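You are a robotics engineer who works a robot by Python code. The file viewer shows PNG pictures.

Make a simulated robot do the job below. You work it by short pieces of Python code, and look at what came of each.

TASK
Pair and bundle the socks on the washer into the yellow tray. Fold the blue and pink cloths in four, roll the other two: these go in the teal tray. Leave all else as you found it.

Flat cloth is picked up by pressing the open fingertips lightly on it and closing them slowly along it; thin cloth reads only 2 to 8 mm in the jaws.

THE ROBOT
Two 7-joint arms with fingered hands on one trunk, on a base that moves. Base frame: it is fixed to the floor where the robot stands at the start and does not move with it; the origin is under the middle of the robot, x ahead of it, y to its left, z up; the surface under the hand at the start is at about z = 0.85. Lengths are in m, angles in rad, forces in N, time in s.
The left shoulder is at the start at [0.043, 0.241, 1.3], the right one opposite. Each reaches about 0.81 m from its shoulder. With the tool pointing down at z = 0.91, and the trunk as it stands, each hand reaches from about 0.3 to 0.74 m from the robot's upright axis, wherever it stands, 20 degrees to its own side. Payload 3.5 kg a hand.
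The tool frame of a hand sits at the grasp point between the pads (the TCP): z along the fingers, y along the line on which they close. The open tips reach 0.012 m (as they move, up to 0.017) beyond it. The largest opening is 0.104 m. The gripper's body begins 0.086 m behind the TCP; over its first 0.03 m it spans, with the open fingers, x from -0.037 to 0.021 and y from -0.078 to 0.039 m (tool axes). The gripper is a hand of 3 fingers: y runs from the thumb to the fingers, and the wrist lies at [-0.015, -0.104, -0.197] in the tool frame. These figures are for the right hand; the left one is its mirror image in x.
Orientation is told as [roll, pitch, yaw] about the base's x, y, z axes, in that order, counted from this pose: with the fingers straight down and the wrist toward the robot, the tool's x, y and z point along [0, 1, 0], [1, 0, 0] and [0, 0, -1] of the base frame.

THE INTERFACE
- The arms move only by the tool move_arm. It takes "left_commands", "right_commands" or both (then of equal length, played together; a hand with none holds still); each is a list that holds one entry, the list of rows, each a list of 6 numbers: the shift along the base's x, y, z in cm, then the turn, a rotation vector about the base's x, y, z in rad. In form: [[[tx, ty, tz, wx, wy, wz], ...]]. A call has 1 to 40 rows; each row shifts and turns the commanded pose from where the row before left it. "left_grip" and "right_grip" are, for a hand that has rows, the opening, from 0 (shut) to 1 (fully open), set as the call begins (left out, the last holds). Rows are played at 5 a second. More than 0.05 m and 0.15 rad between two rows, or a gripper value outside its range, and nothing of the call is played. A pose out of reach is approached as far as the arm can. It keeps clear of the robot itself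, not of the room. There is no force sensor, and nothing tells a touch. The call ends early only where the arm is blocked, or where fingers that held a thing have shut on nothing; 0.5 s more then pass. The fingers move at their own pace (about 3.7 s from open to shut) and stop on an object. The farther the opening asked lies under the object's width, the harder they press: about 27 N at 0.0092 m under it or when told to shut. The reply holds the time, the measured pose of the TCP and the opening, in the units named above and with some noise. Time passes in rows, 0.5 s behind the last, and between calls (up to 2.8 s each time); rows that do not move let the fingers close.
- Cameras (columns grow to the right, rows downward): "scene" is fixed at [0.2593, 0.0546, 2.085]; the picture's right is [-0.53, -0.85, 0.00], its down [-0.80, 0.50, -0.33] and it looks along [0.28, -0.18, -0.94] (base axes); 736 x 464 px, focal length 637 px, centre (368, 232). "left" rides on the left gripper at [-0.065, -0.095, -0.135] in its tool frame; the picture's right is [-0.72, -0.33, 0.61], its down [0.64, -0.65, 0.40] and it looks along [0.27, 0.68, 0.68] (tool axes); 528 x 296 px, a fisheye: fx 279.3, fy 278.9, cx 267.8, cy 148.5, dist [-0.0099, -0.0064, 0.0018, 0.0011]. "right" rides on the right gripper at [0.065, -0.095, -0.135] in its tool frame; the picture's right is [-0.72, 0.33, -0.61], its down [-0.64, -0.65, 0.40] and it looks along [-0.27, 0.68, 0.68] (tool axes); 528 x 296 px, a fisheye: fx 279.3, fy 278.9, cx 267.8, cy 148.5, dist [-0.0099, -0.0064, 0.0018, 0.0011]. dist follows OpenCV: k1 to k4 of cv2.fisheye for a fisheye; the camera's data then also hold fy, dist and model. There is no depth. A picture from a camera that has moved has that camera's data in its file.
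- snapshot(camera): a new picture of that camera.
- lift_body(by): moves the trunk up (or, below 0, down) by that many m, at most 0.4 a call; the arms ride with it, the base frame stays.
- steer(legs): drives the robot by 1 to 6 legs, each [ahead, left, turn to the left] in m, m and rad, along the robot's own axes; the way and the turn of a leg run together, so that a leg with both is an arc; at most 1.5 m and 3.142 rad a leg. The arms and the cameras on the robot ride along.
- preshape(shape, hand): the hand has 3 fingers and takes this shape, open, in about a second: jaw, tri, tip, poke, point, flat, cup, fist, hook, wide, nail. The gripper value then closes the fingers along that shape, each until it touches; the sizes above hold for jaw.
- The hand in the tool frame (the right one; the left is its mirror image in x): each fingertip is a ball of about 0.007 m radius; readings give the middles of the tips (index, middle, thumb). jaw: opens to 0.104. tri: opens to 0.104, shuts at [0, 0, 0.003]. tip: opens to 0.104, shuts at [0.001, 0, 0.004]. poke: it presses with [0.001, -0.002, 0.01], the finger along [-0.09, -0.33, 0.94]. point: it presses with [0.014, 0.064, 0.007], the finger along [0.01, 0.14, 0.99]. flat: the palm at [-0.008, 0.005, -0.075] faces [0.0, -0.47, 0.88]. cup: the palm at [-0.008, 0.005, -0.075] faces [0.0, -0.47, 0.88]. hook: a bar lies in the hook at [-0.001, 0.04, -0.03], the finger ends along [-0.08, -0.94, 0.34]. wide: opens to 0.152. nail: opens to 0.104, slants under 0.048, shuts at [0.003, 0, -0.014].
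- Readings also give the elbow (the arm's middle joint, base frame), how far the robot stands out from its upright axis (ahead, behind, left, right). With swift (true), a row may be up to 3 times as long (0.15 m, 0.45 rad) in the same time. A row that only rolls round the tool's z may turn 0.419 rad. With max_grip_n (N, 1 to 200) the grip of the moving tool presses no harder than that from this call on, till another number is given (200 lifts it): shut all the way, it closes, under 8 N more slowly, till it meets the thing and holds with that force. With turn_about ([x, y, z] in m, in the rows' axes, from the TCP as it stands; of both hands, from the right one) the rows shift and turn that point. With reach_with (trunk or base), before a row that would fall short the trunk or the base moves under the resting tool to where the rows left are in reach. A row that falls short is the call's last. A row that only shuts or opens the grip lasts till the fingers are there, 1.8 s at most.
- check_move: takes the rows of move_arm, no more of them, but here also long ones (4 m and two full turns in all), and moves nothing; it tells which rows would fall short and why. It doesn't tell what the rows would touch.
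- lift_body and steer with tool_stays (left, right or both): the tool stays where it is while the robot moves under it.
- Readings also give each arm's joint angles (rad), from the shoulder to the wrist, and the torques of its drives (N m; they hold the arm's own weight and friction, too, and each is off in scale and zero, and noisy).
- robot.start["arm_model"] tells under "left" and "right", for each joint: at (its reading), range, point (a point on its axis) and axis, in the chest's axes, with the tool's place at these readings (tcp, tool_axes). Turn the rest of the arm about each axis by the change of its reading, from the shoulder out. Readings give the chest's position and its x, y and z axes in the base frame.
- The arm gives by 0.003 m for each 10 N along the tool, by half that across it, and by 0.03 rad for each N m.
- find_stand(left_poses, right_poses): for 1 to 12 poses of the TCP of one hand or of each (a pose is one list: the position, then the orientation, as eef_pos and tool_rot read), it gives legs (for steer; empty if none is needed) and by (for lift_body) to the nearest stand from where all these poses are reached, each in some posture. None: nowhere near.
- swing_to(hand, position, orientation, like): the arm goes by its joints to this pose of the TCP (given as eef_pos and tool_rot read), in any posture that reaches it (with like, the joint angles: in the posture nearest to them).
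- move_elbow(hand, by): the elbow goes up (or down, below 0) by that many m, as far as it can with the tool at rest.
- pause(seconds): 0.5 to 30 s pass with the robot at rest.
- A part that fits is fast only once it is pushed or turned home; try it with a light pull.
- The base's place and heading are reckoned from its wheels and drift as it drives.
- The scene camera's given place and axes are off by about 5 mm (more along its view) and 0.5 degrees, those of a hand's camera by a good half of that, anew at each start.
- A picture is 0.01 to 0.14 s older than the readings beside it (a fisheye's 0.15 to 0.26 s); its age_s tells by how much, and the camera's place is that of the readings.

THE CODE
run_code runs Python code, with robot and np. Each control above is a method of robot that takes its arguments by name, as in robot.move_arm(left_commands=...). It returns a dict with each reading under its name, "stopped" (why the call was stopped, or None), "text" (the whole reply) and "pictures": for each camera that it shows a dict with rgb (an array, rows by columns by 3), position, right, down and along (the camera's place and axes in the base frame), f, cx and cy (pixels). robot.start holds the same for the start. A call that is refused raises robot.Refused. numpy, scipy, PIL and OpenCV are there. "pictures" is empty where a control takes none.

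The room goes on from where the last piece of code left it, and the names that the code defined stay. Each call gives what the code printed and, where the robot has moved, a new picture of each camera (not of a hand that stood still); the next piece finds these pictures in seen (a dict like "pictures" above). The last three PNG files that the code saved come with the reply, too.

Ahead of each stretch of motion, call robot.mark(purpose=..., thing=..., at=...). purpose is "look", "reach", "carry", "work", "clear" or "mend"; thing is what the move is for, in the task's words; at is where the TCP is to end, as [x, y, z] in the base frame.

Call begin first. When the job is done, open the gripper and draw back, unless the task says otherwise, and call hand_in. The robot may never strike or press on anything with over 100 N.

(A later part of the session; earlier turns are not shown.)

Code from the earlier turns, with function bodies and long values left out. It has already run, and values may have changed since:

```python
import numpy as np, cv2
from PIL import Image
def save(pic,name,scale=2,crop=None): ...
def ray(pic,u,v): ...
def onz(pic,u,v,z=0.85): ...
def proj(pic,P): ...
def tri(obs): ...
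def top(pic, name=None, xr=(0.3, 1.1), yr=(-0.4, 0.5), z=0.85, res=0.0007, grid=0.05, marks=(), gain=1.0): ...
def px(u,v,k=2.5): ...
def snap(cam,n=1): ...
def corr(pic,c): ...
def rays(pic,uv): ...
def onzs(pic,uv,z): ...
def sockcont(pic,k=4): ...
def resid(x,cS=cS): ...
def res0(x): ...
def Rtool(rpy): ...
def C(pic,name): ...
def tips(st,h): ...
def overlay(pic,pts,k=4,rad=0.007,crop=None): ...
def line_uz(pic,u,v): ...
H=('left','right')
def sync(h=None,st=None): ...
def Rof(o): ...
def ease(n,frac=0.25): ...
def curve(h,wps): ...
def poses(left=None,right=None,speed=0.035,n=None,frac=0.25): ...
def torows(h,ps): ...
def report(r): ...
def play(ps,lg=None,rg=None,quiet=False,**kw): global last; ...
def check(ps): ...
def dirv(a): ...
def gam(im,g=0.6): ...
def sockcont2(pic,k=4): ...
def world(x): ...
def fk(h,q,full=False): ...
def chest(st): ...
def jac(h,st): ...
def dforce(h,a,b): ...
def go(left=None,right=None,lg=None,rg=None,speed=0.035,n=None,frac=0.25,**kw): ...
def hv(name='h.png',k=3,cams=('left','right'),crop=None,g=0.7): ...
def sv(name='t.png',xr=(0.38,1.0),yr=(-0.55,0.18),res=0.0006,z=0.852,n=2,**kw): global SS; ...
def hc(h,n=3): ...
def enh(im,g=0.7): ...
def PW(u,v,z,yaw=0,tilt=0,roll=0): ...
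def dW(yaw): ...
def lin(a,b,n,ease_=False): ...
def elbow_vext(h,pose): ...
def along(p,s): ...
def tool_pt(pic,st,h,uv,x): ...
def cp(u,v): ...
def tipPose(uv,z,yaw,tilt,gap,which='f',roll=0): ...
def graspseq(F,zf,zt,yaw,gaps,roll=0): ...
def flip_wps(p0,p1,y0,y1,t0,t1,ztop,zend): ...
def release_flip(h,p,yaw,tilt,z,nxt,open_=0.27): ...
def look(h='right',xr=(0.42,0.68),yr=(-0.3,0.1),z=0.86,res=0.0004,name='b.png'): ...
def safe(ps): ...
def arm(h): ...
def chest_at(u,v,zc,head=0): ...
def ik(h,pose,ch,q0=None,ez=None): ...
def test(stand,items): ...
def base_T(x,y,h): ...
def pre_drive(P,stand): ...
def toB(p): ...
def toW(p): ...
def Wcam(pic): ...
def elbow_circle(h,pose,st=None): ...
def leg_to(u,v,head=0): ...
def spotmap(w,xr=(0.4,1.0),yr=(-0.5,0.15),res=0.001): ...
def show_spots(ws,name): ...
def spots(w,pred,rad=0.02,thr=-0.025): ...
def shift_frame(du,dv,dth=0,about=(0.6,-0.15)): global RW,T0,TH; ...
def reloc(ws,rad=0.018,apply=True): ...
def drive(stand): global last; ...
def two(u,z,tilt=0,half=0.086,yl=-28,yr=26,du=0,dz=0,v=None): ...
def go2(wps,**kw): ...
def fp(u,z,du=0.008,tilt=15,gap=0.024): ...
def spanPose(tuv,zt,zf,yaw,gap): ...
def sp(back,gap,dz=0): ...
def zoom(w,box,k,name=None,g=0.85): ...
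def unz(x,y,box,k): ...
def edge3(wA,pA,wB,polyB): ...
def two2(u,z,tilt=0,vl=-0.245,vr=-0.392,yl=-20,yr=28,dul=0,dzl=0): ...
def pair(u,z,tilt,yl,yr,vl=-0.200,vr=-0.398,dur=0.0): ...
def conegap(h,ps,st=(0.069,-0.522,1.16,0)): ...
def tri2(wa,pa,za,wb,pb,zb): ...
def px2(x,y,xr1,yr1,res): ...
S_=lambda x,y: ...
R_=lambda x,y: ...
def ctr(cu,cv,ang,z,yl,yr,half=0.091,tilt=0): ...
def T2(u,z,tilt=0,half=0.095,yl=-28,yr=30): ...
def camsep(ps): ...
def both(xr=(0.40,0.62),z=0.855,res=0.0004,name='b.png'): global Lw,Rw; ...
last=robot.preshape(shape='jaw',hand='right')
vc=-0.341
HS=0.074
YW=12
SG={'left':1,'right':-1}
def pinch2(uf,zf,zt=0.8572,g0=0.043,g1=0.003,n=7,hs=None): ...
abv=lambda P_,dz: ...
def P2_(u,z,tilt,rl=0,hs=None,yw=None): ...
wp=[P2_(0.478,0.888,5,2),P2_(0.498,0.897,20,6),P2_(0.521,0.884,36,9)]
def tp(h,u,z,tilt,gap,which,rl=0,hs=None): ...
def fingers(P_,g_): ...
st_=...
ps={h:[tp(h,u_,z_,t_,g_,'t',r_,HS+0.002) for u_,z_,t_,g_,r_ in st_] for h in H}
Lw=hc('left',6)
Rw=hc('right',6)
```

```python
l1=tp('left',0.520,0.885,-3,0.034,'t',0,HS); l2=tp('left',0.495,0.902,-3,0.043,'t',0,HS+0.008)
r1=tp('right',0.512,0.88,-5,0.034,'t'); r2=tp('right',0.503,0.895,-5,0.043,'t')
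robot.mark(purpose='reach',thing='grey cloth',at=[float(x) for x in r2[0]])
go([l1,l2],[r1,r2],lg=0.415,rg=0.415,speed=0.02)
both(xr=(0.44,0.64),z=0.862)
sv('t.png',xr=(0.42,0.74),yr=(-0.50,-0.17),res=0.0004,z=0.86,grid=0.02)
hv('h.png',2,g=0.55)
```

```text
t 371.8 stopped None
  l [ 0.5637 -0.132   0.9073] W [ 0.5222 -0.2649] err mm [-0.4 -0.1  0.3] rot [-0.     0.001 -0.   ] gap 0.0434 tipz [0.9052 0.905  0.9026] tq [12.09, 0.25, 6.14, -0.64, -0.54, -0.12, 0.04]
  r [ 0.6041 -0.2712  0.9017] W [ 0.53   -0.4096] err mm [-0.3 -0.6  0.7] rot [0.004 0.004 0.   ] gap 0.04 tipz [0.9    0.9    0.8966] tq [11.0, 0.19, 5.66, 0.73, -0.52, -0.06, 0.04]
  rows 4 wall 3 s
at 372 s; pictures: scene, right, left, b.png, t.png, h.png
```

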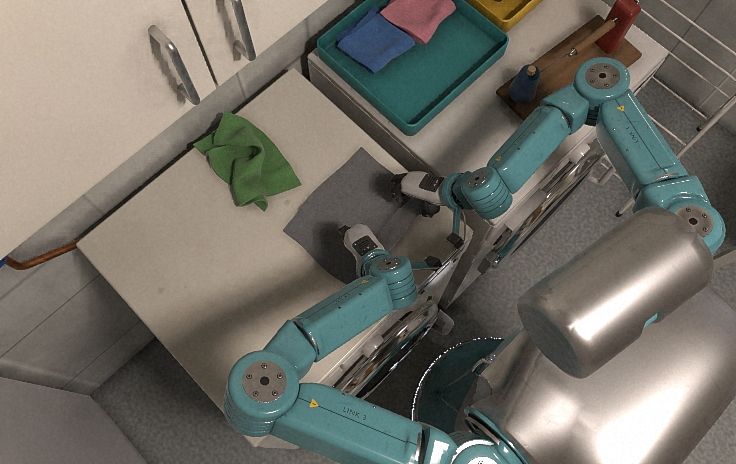

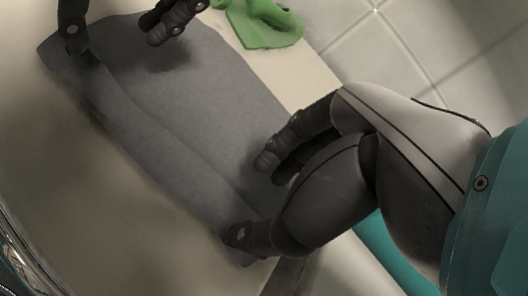

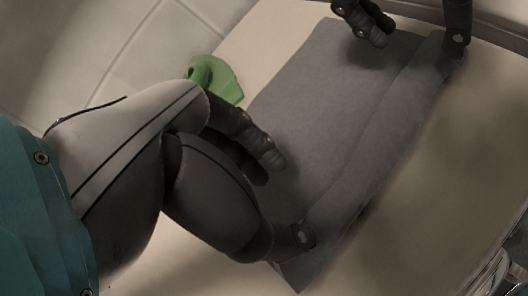

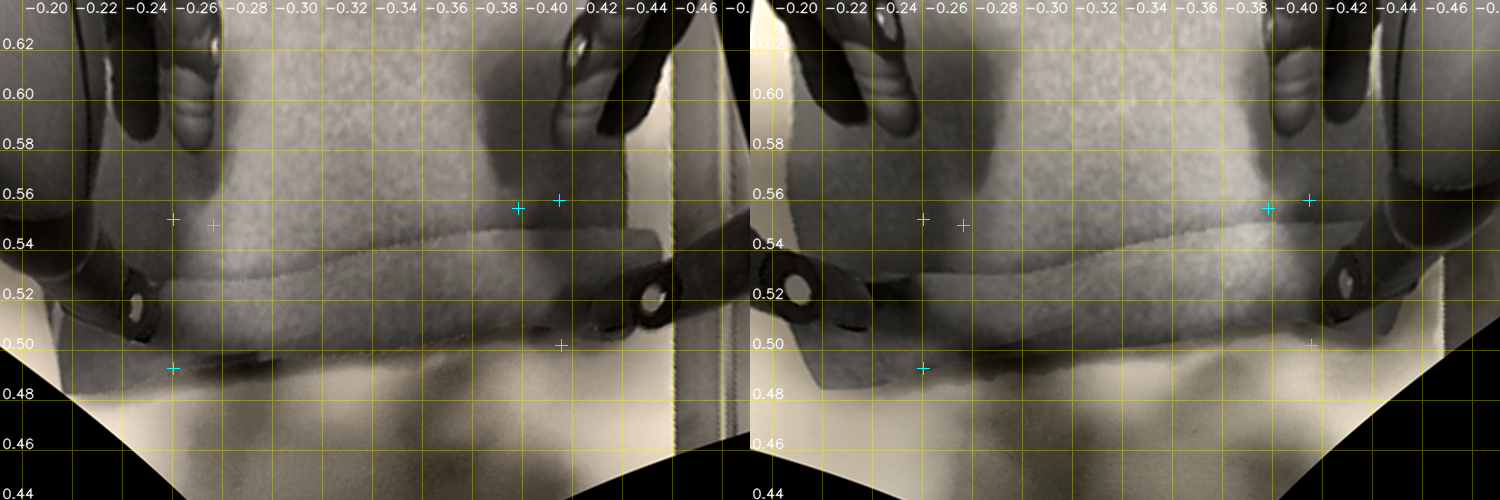

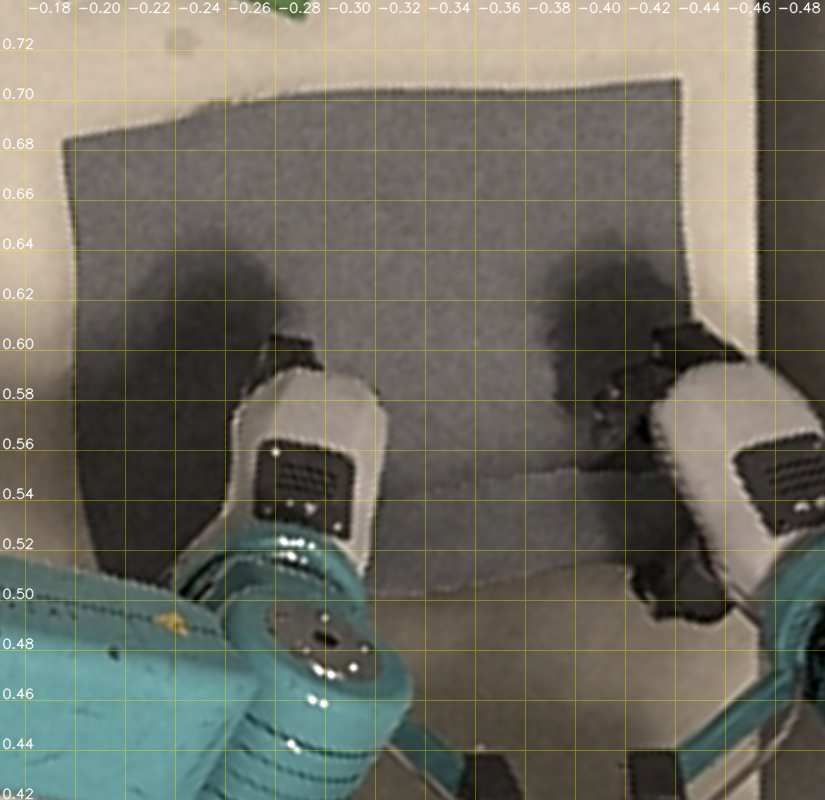

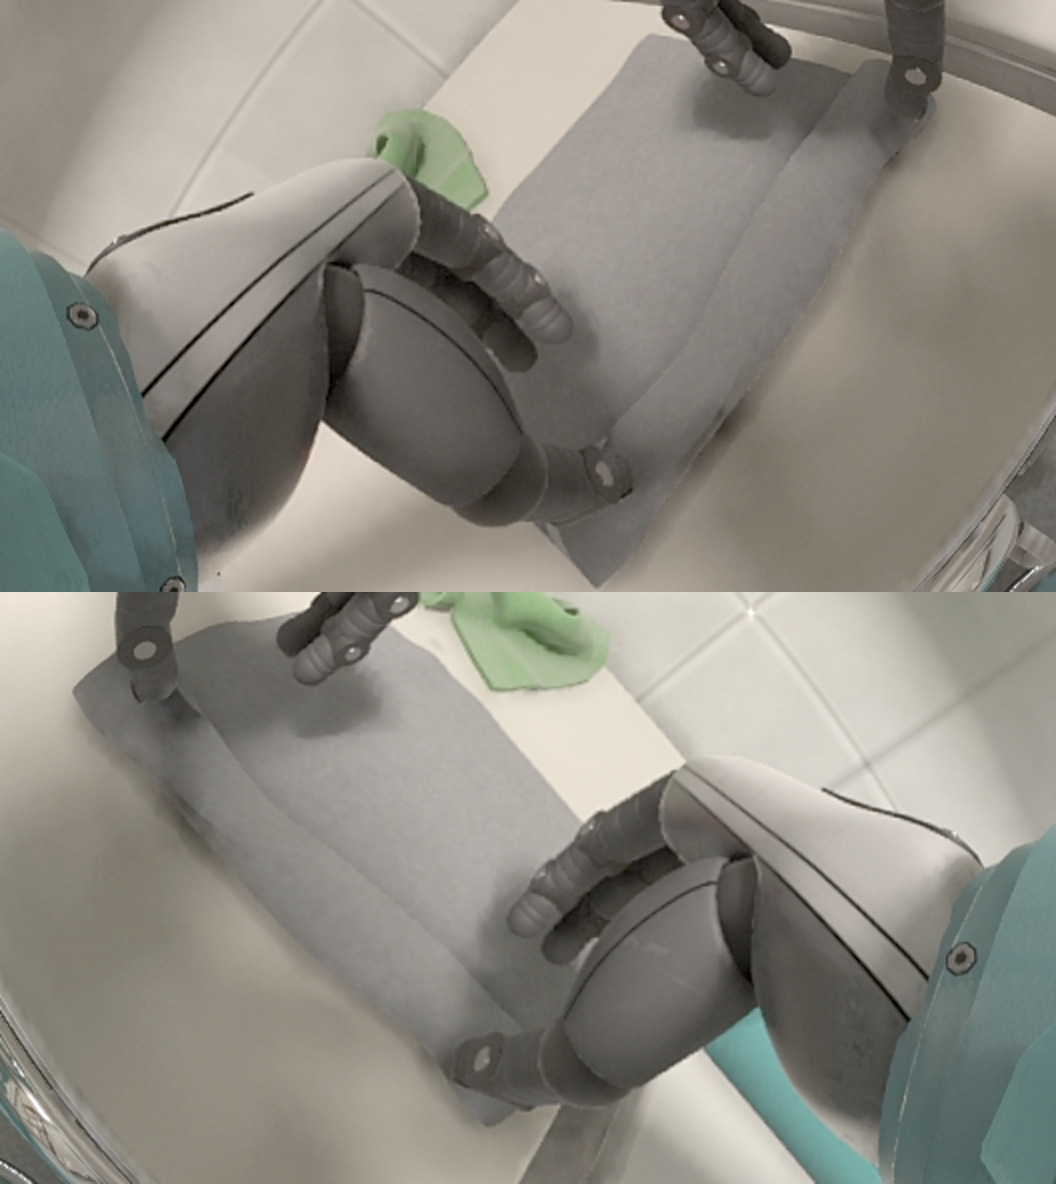

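```python
import inspect
sv('t.png',xr=(0.38,1.0),yr=(-0.55,-0.05),res=0.0006,z=0.855,grid=0.05)
both((0.42,0.62),z=0.86)
hv('h.png',k=2)
for h in H: print(h,toW(tips(last,h)))
print(HS,YW,vc)
```

```text
left [[ 0.5499 -0.2763  0.9052]
 [ 0.5524 -0.2602  0.905 ]
 [ 0.4927 -0.26    0.9026]]
right [[ 0.5567 -0.3981  0.9   ]
 [ 0.56   -0.4146  0.9   ]
 [ 0.5021 -0.4152  0.8966]]
0.074 12 -0.341
at 372 s; pictures: t.png, b.png, h.png
```

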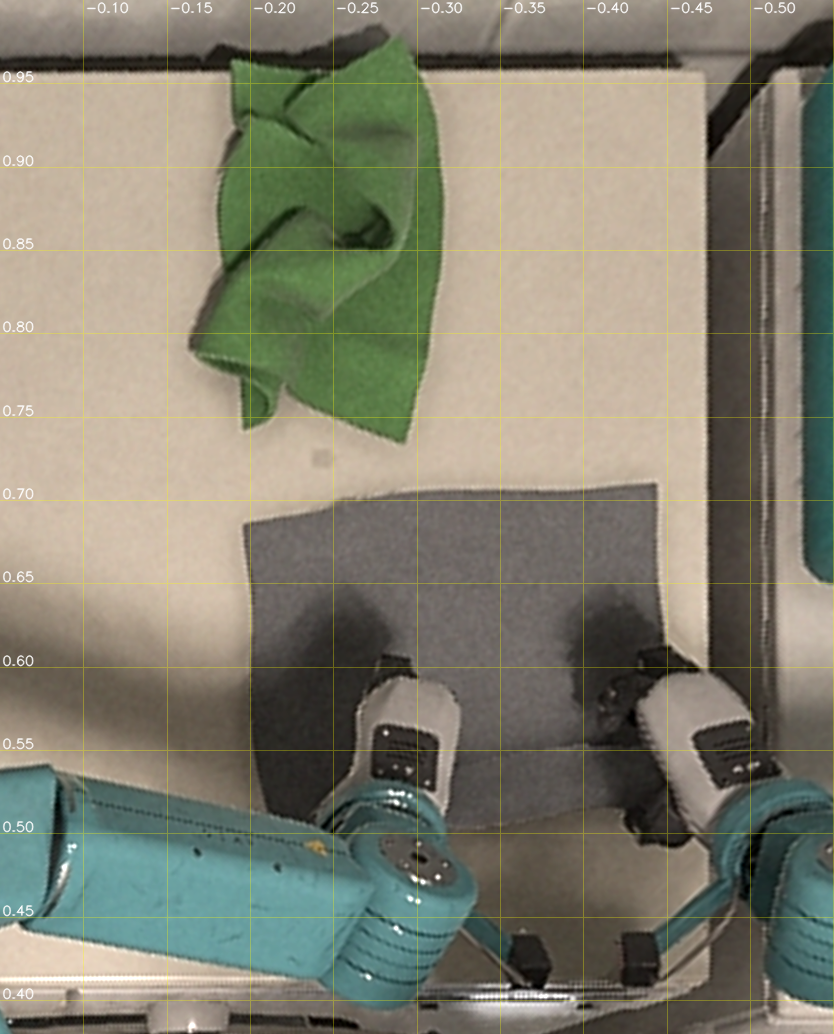

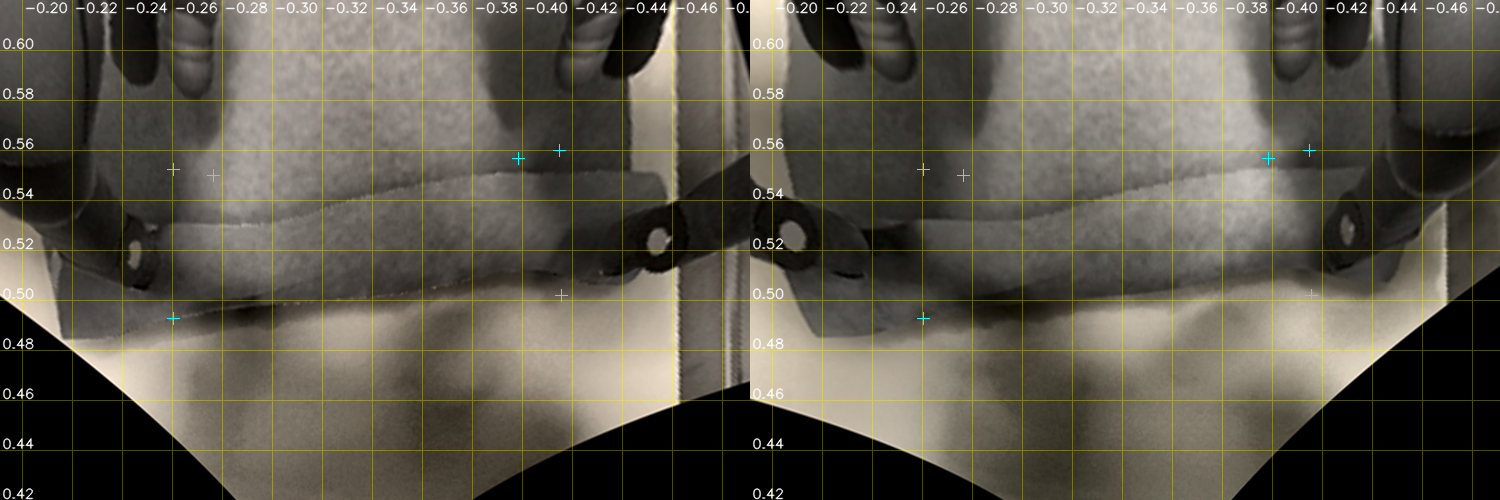

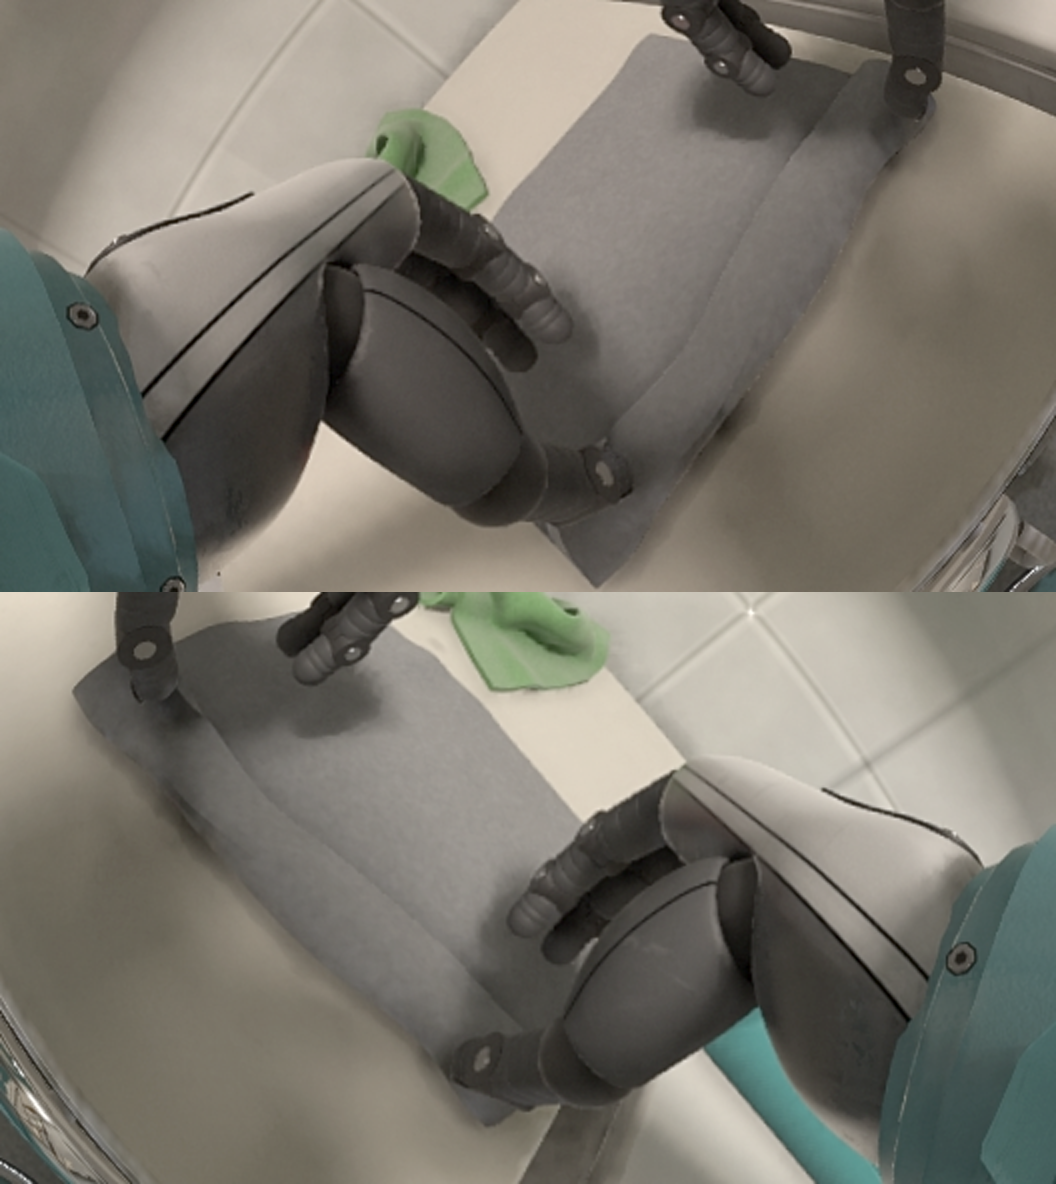

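```python
vc=-0.334
sq=pinch2((0.533,0.545),0.8625,g1=0.007,n=7)
robot.mark(purpose='reach',thing='grey cloth',at=list(map(float,sq['right'][0][0])))
ps=poses([abv(sq['left'][0],0.012),sq['left'][0]],[abv(sq['right'][0],0.012),sq['right'][0]],n=6); print(camsep(ps))
play(safe(ps))
for h in H: print(h,toW(tips(last,h)))
both((0.44,0.62),z=0.86)
```

```text
0.06466564602600543
t 373.5 stopped None
  l [ 0.5443 -0.126   0.8643] W [ 0.5047 -0.2546] err mm [-0.1 -0.7  1. ] rot [ 0.002  0.004 -0.   ] gap 0.0435 tipz [0.8633 0.8631 0.8585] tq [10.95, 0.41, 4.86, 0.38, -0.4, -0.12, -0.03]
  r [ 0.5922 -0.279   0.8653] W [ 0.5167 -0.4145] err mm [-0.1 -0.6  2. ] rot [ 0.005 -0.004  0.   ] gap 0.0405 tipz [0.864  0.8641 0.8598] tq [9.02, 0.76, 4.43, 1.04, -0.05, -0.04, -0.01]
  rows 6 wall 5 s
left [[ 0.5324 -0.2661  0.8633]
 [ 0.535  -0.2499  0.8631]
 [ 0.4751 -0.2478  0.8585]]
right [[ 0.5434 -0.403   0.864 ]
 [ 0.5467 -0.4195  0.8641]
 [ 0.4888 -0.4201  0.8598]]
at 374 s; pictures: scene, right, left, b.png
```

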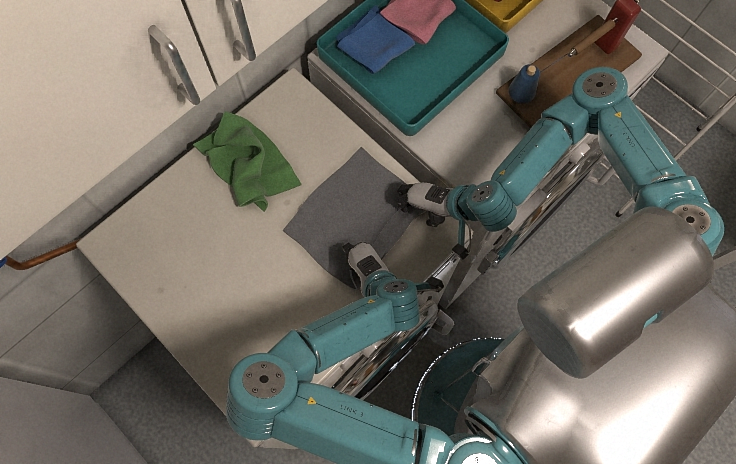

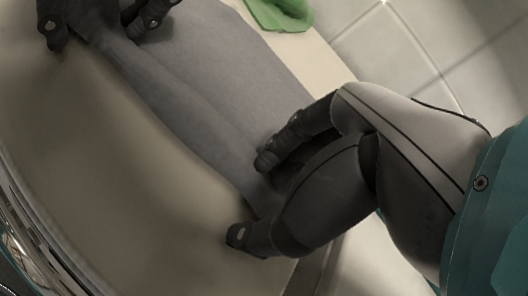

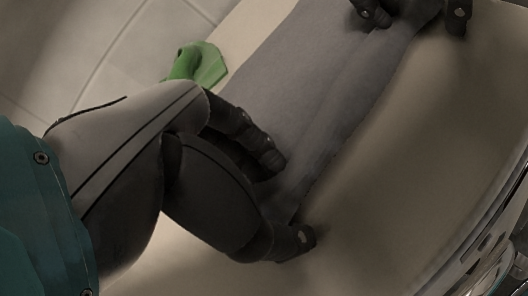

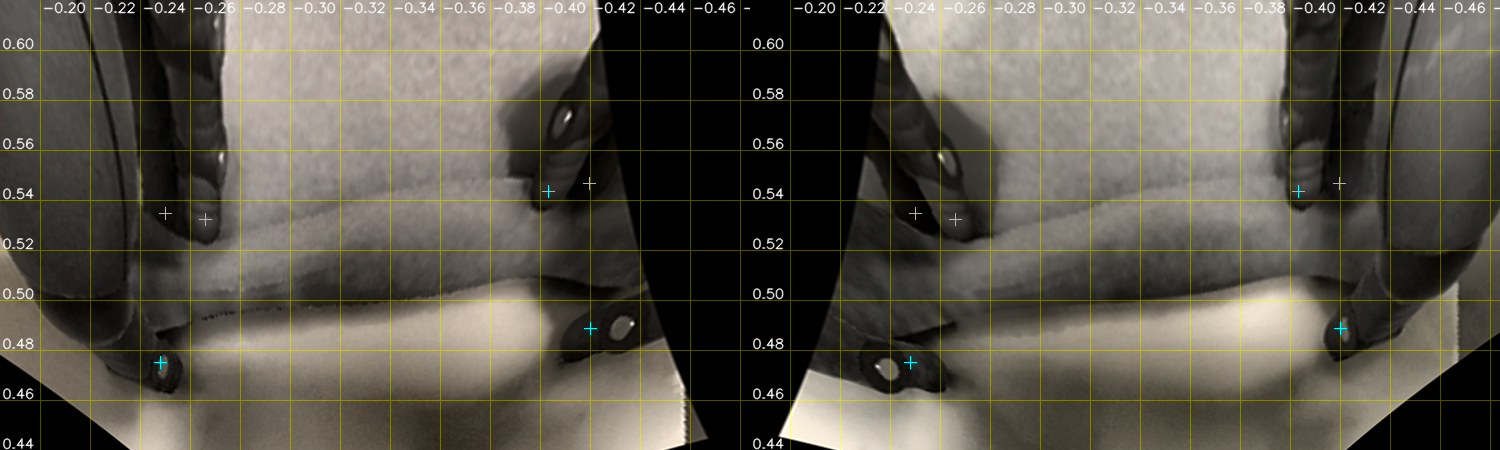

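```python
a=zoom(Lw,(200,90,400,280),4,g=0.6); b=zoom(Rw,(10,0,210,190),4,g=0.6)
Image.fromarray(np.hstack([a,b])).save('h.png')
```

```text
at 374 s; pictures: h.png
```

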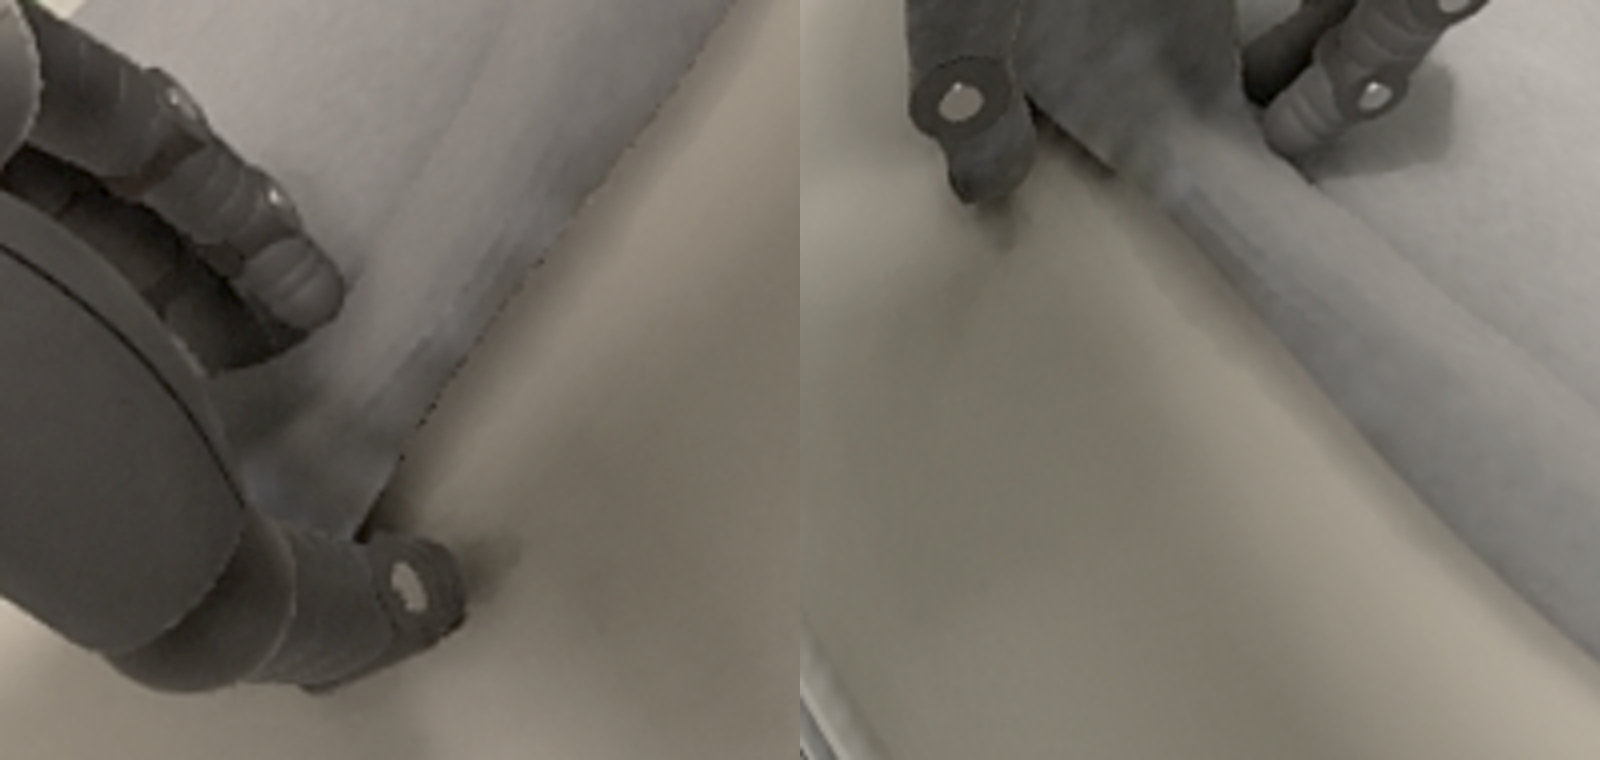

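```python
sqL=pinch2((0.533,0.545),0.8600,g1=0.007,n=7)['left']; sqR=pinch2((0.533,0.545),0.8625,g1=0.007,n=7)['right']
robot.mark(purpose='work',thing='grey cloth',at=list(map(float,sqR[-1][0])))
ps={'left':sqL+[sqL[-1]],'right':sqR+[sqR[-1]]}
play(safe(ps),lg=0,rg=0,max_grip_n=10)
for h in H: print(h,toW(tips(last,h)),last[h+'_fingertips'])
both((0.44,0.62),z=0.865); hv('h.png',k=2)
```

```text
t 375.6 stopped None
  l [ 0.5627 -0.1264  0.8656] W [ 0.5225 -0.2592] err mm [ 0.5 -1.4  3.5] rot [-0.     0.003 -0.002] gap 0.0 tipz [0.8615 0.861  0.8592] tq [9.16, -0.19, 2.62, 0.4, 0.31, -0.31, -0.04]
  r [ 0.6089 -0.2702  0.8675] W [ 0.5349 -0.4097] err mm [0.6 0.7 4.3] rot [ 0.002 -0.004  0.002] gap 0.0 tipz [0.8642 0.8624 0.8594] tq [7.0, 0.7, 2.51, 0.86, 0.71, -0.26, -0.13]
  rows 8 wall 13 s
left [[ 0.5265 -0.2665  0.8615]
 [ 0.5314 -0.2498  0.861 ]
 [ 0.5062 -0.2553  0.8592]] [[-0.0063, 0.0048, 0.0048], [0.0111, 0.006, 0.0054], [0.0004, -0.0175, 0.0042]]
right [[ 0.5374 -0.4025  0.8642]
 [ 0.5425 -0.4204  0.8624]
 [ 0.5218 -0.4118  0.8594]] [[0.0066, 0.003, 0.0042], [-0.012, 0.0037, 0.0063], [0.0007, -0.0149, 0.0044]]
at 376 s; pictures: scene, right, left, b.png, h.png
```

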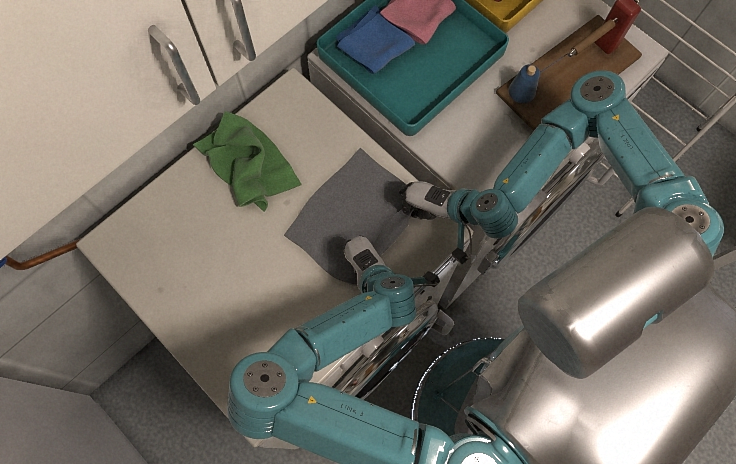

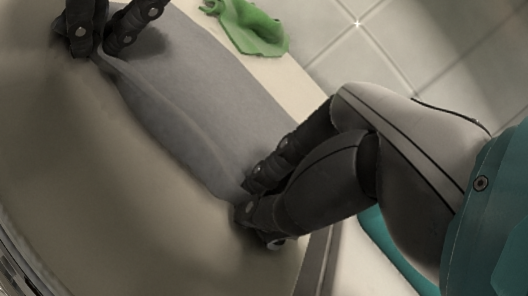

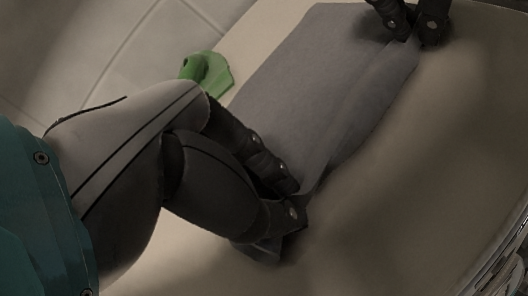

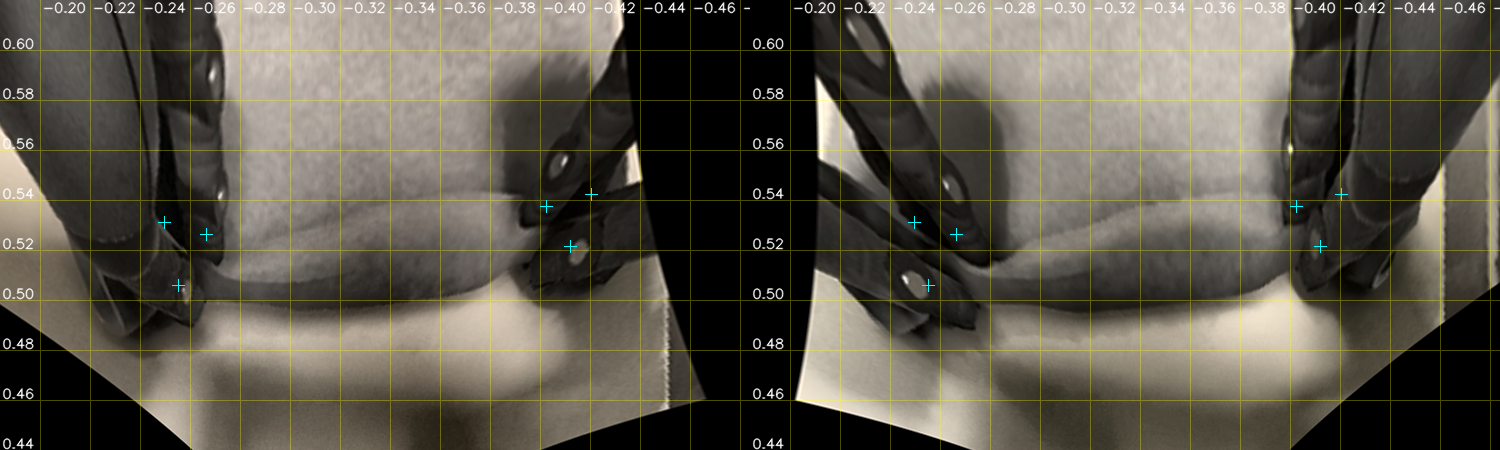

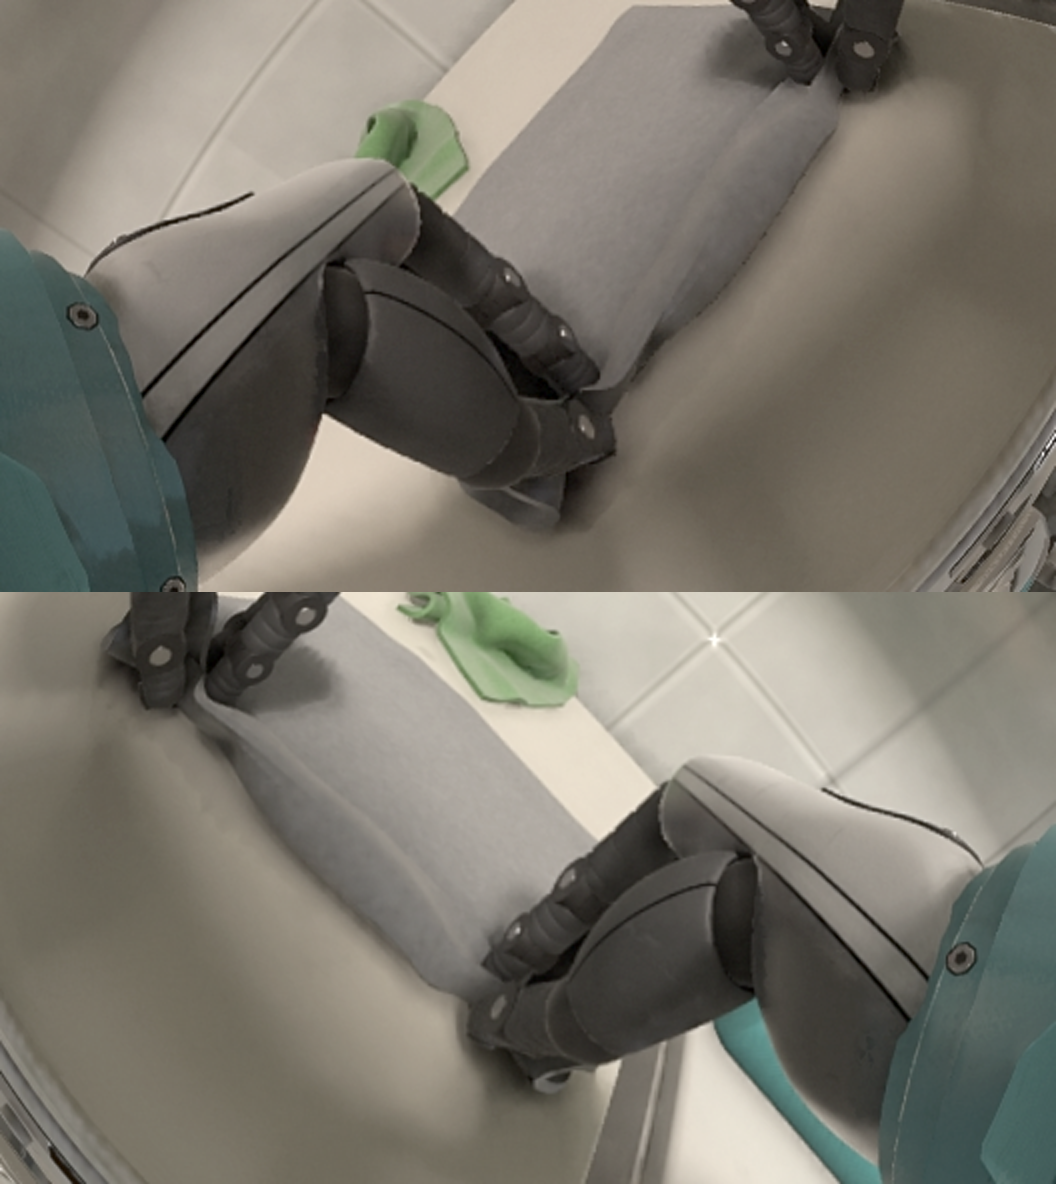

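```python
def Q2(du,z,tilt,rl,base): return P2_((base[0]+du,base[1]+du),z,tilt,rl)
b2=(0.520,0.532)
wp=[Q2(0.003,0.879,10,3,b2),Q2(0.015,0.886,25,6,b2),Q2(0.030,0.882,40,9,b2)]
ps=poses([w[0] for w in wp],[w[1] for w in wp],n=10); print(camsep(ps),len(ps['left']))
robot.mark(purpose='work',thing='grey cloth',at=list(map(float,wp[-1][1][0])))
play(safe(ps))
for h in H: print(h,toW(tips(last,h)),last[h+'_fingertips'])
both((0.46,0.64),z=0.865); hv('h.png',k=2)
```

```text
0.05690435832889804 10
t 378.7 stopped None
  l [ 0.5899 -0.1208  0.8819] W [ 0.5503 -0.2599] err mm [ 0.3  0.1 -0.1] rot [ 0.004 -0.     0.001] gap 0.0 tipz [0.8778 0.876  0.8878] tq [15.56, 0.22, 6.13, -0.87, 0.03, 0.12, 0.05]
  r [ 0.6343 -0.2628  0.8826] W [ 0.5613 -0.4083] err mm [-0.6 -0.4  0.6] rot [ 0.005 -0.003 -0.001] gap 0.0 tipz [0.8777 0.8749 0.8882] tq [13.78, 0.5, 5.7, 0.65, 0.15, 0.04, 0.01]
  rows 10 wall 15 s
left [[ 0.5496 -0.2671  0.8778]
 [ 0.5507 -0.249   0.876 ]
 [ 0.5372 -0.2586  0.8878]] [[-0.0067, 0.0032, 0.0037], [0.0115, 0.0024, 0.004], [-0.0008, -0.0138, 0.004]]
right [[ 0.5599 -0.4011  0.8777]
 [ 0.5638 -0.4188  0.8749]
 [ 0.5485 -0.4094  0.8882]] [[0.0066, 0.0032, 0.0048], [-0.0116, 0.0051, 0.004], [0.001, -0.0134, 0.004]]
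at 379 s; pictures: scene, right, left, b.png, h.png
```

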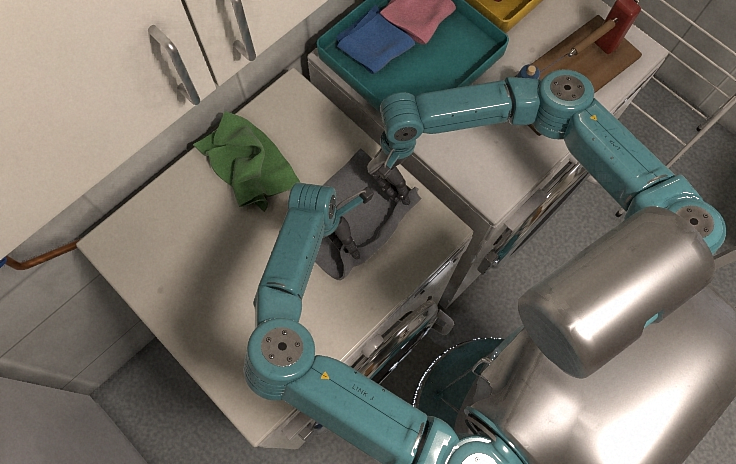

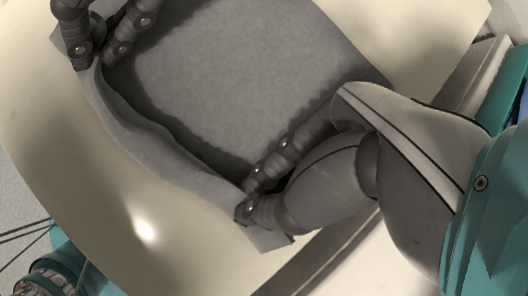

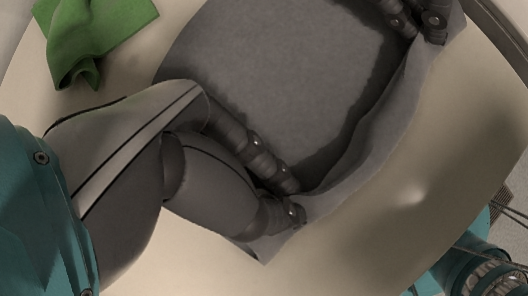

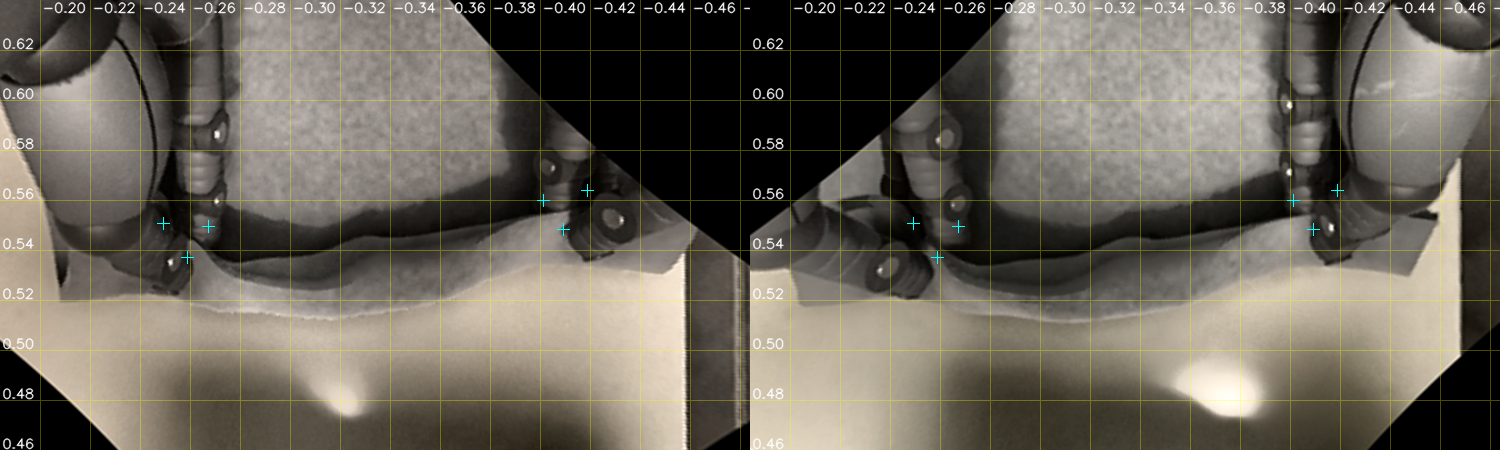

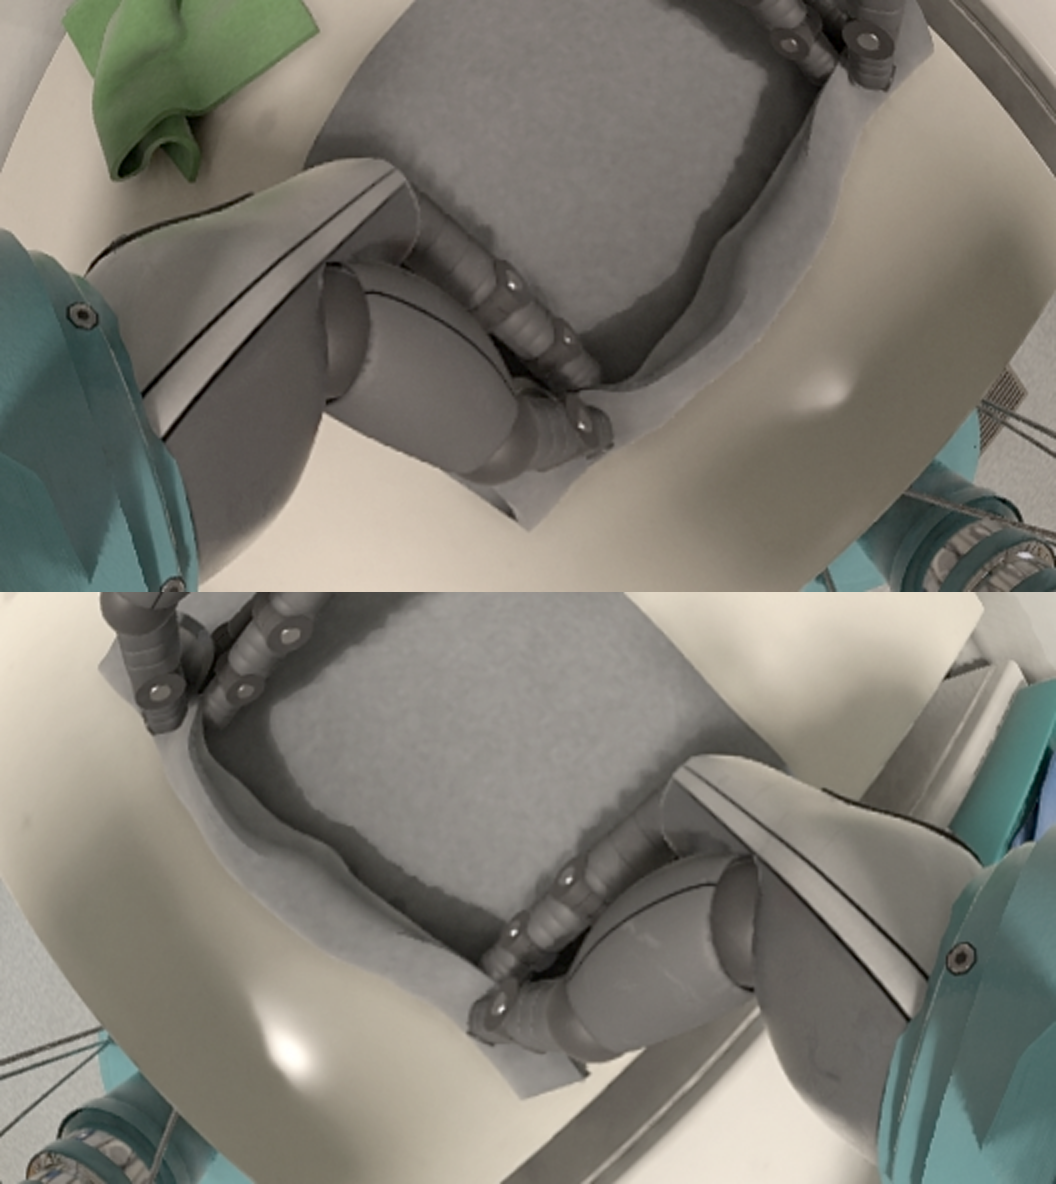

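```python
a=zoom(Lw,(230,0,490,280),3,g=0.6); b=zoom(Rw,(40,0,310,280),3,g=0.6)
Image.fromarray(np.hstack([a,b])).save('h.png')
sv('t.png',xr=(0.45,0.8),yr=(-0.52,-0.15),res=0.0004,z=0.86,grid=0.02)
```

```text
at 379 s; pictures: h.png, t.png
```

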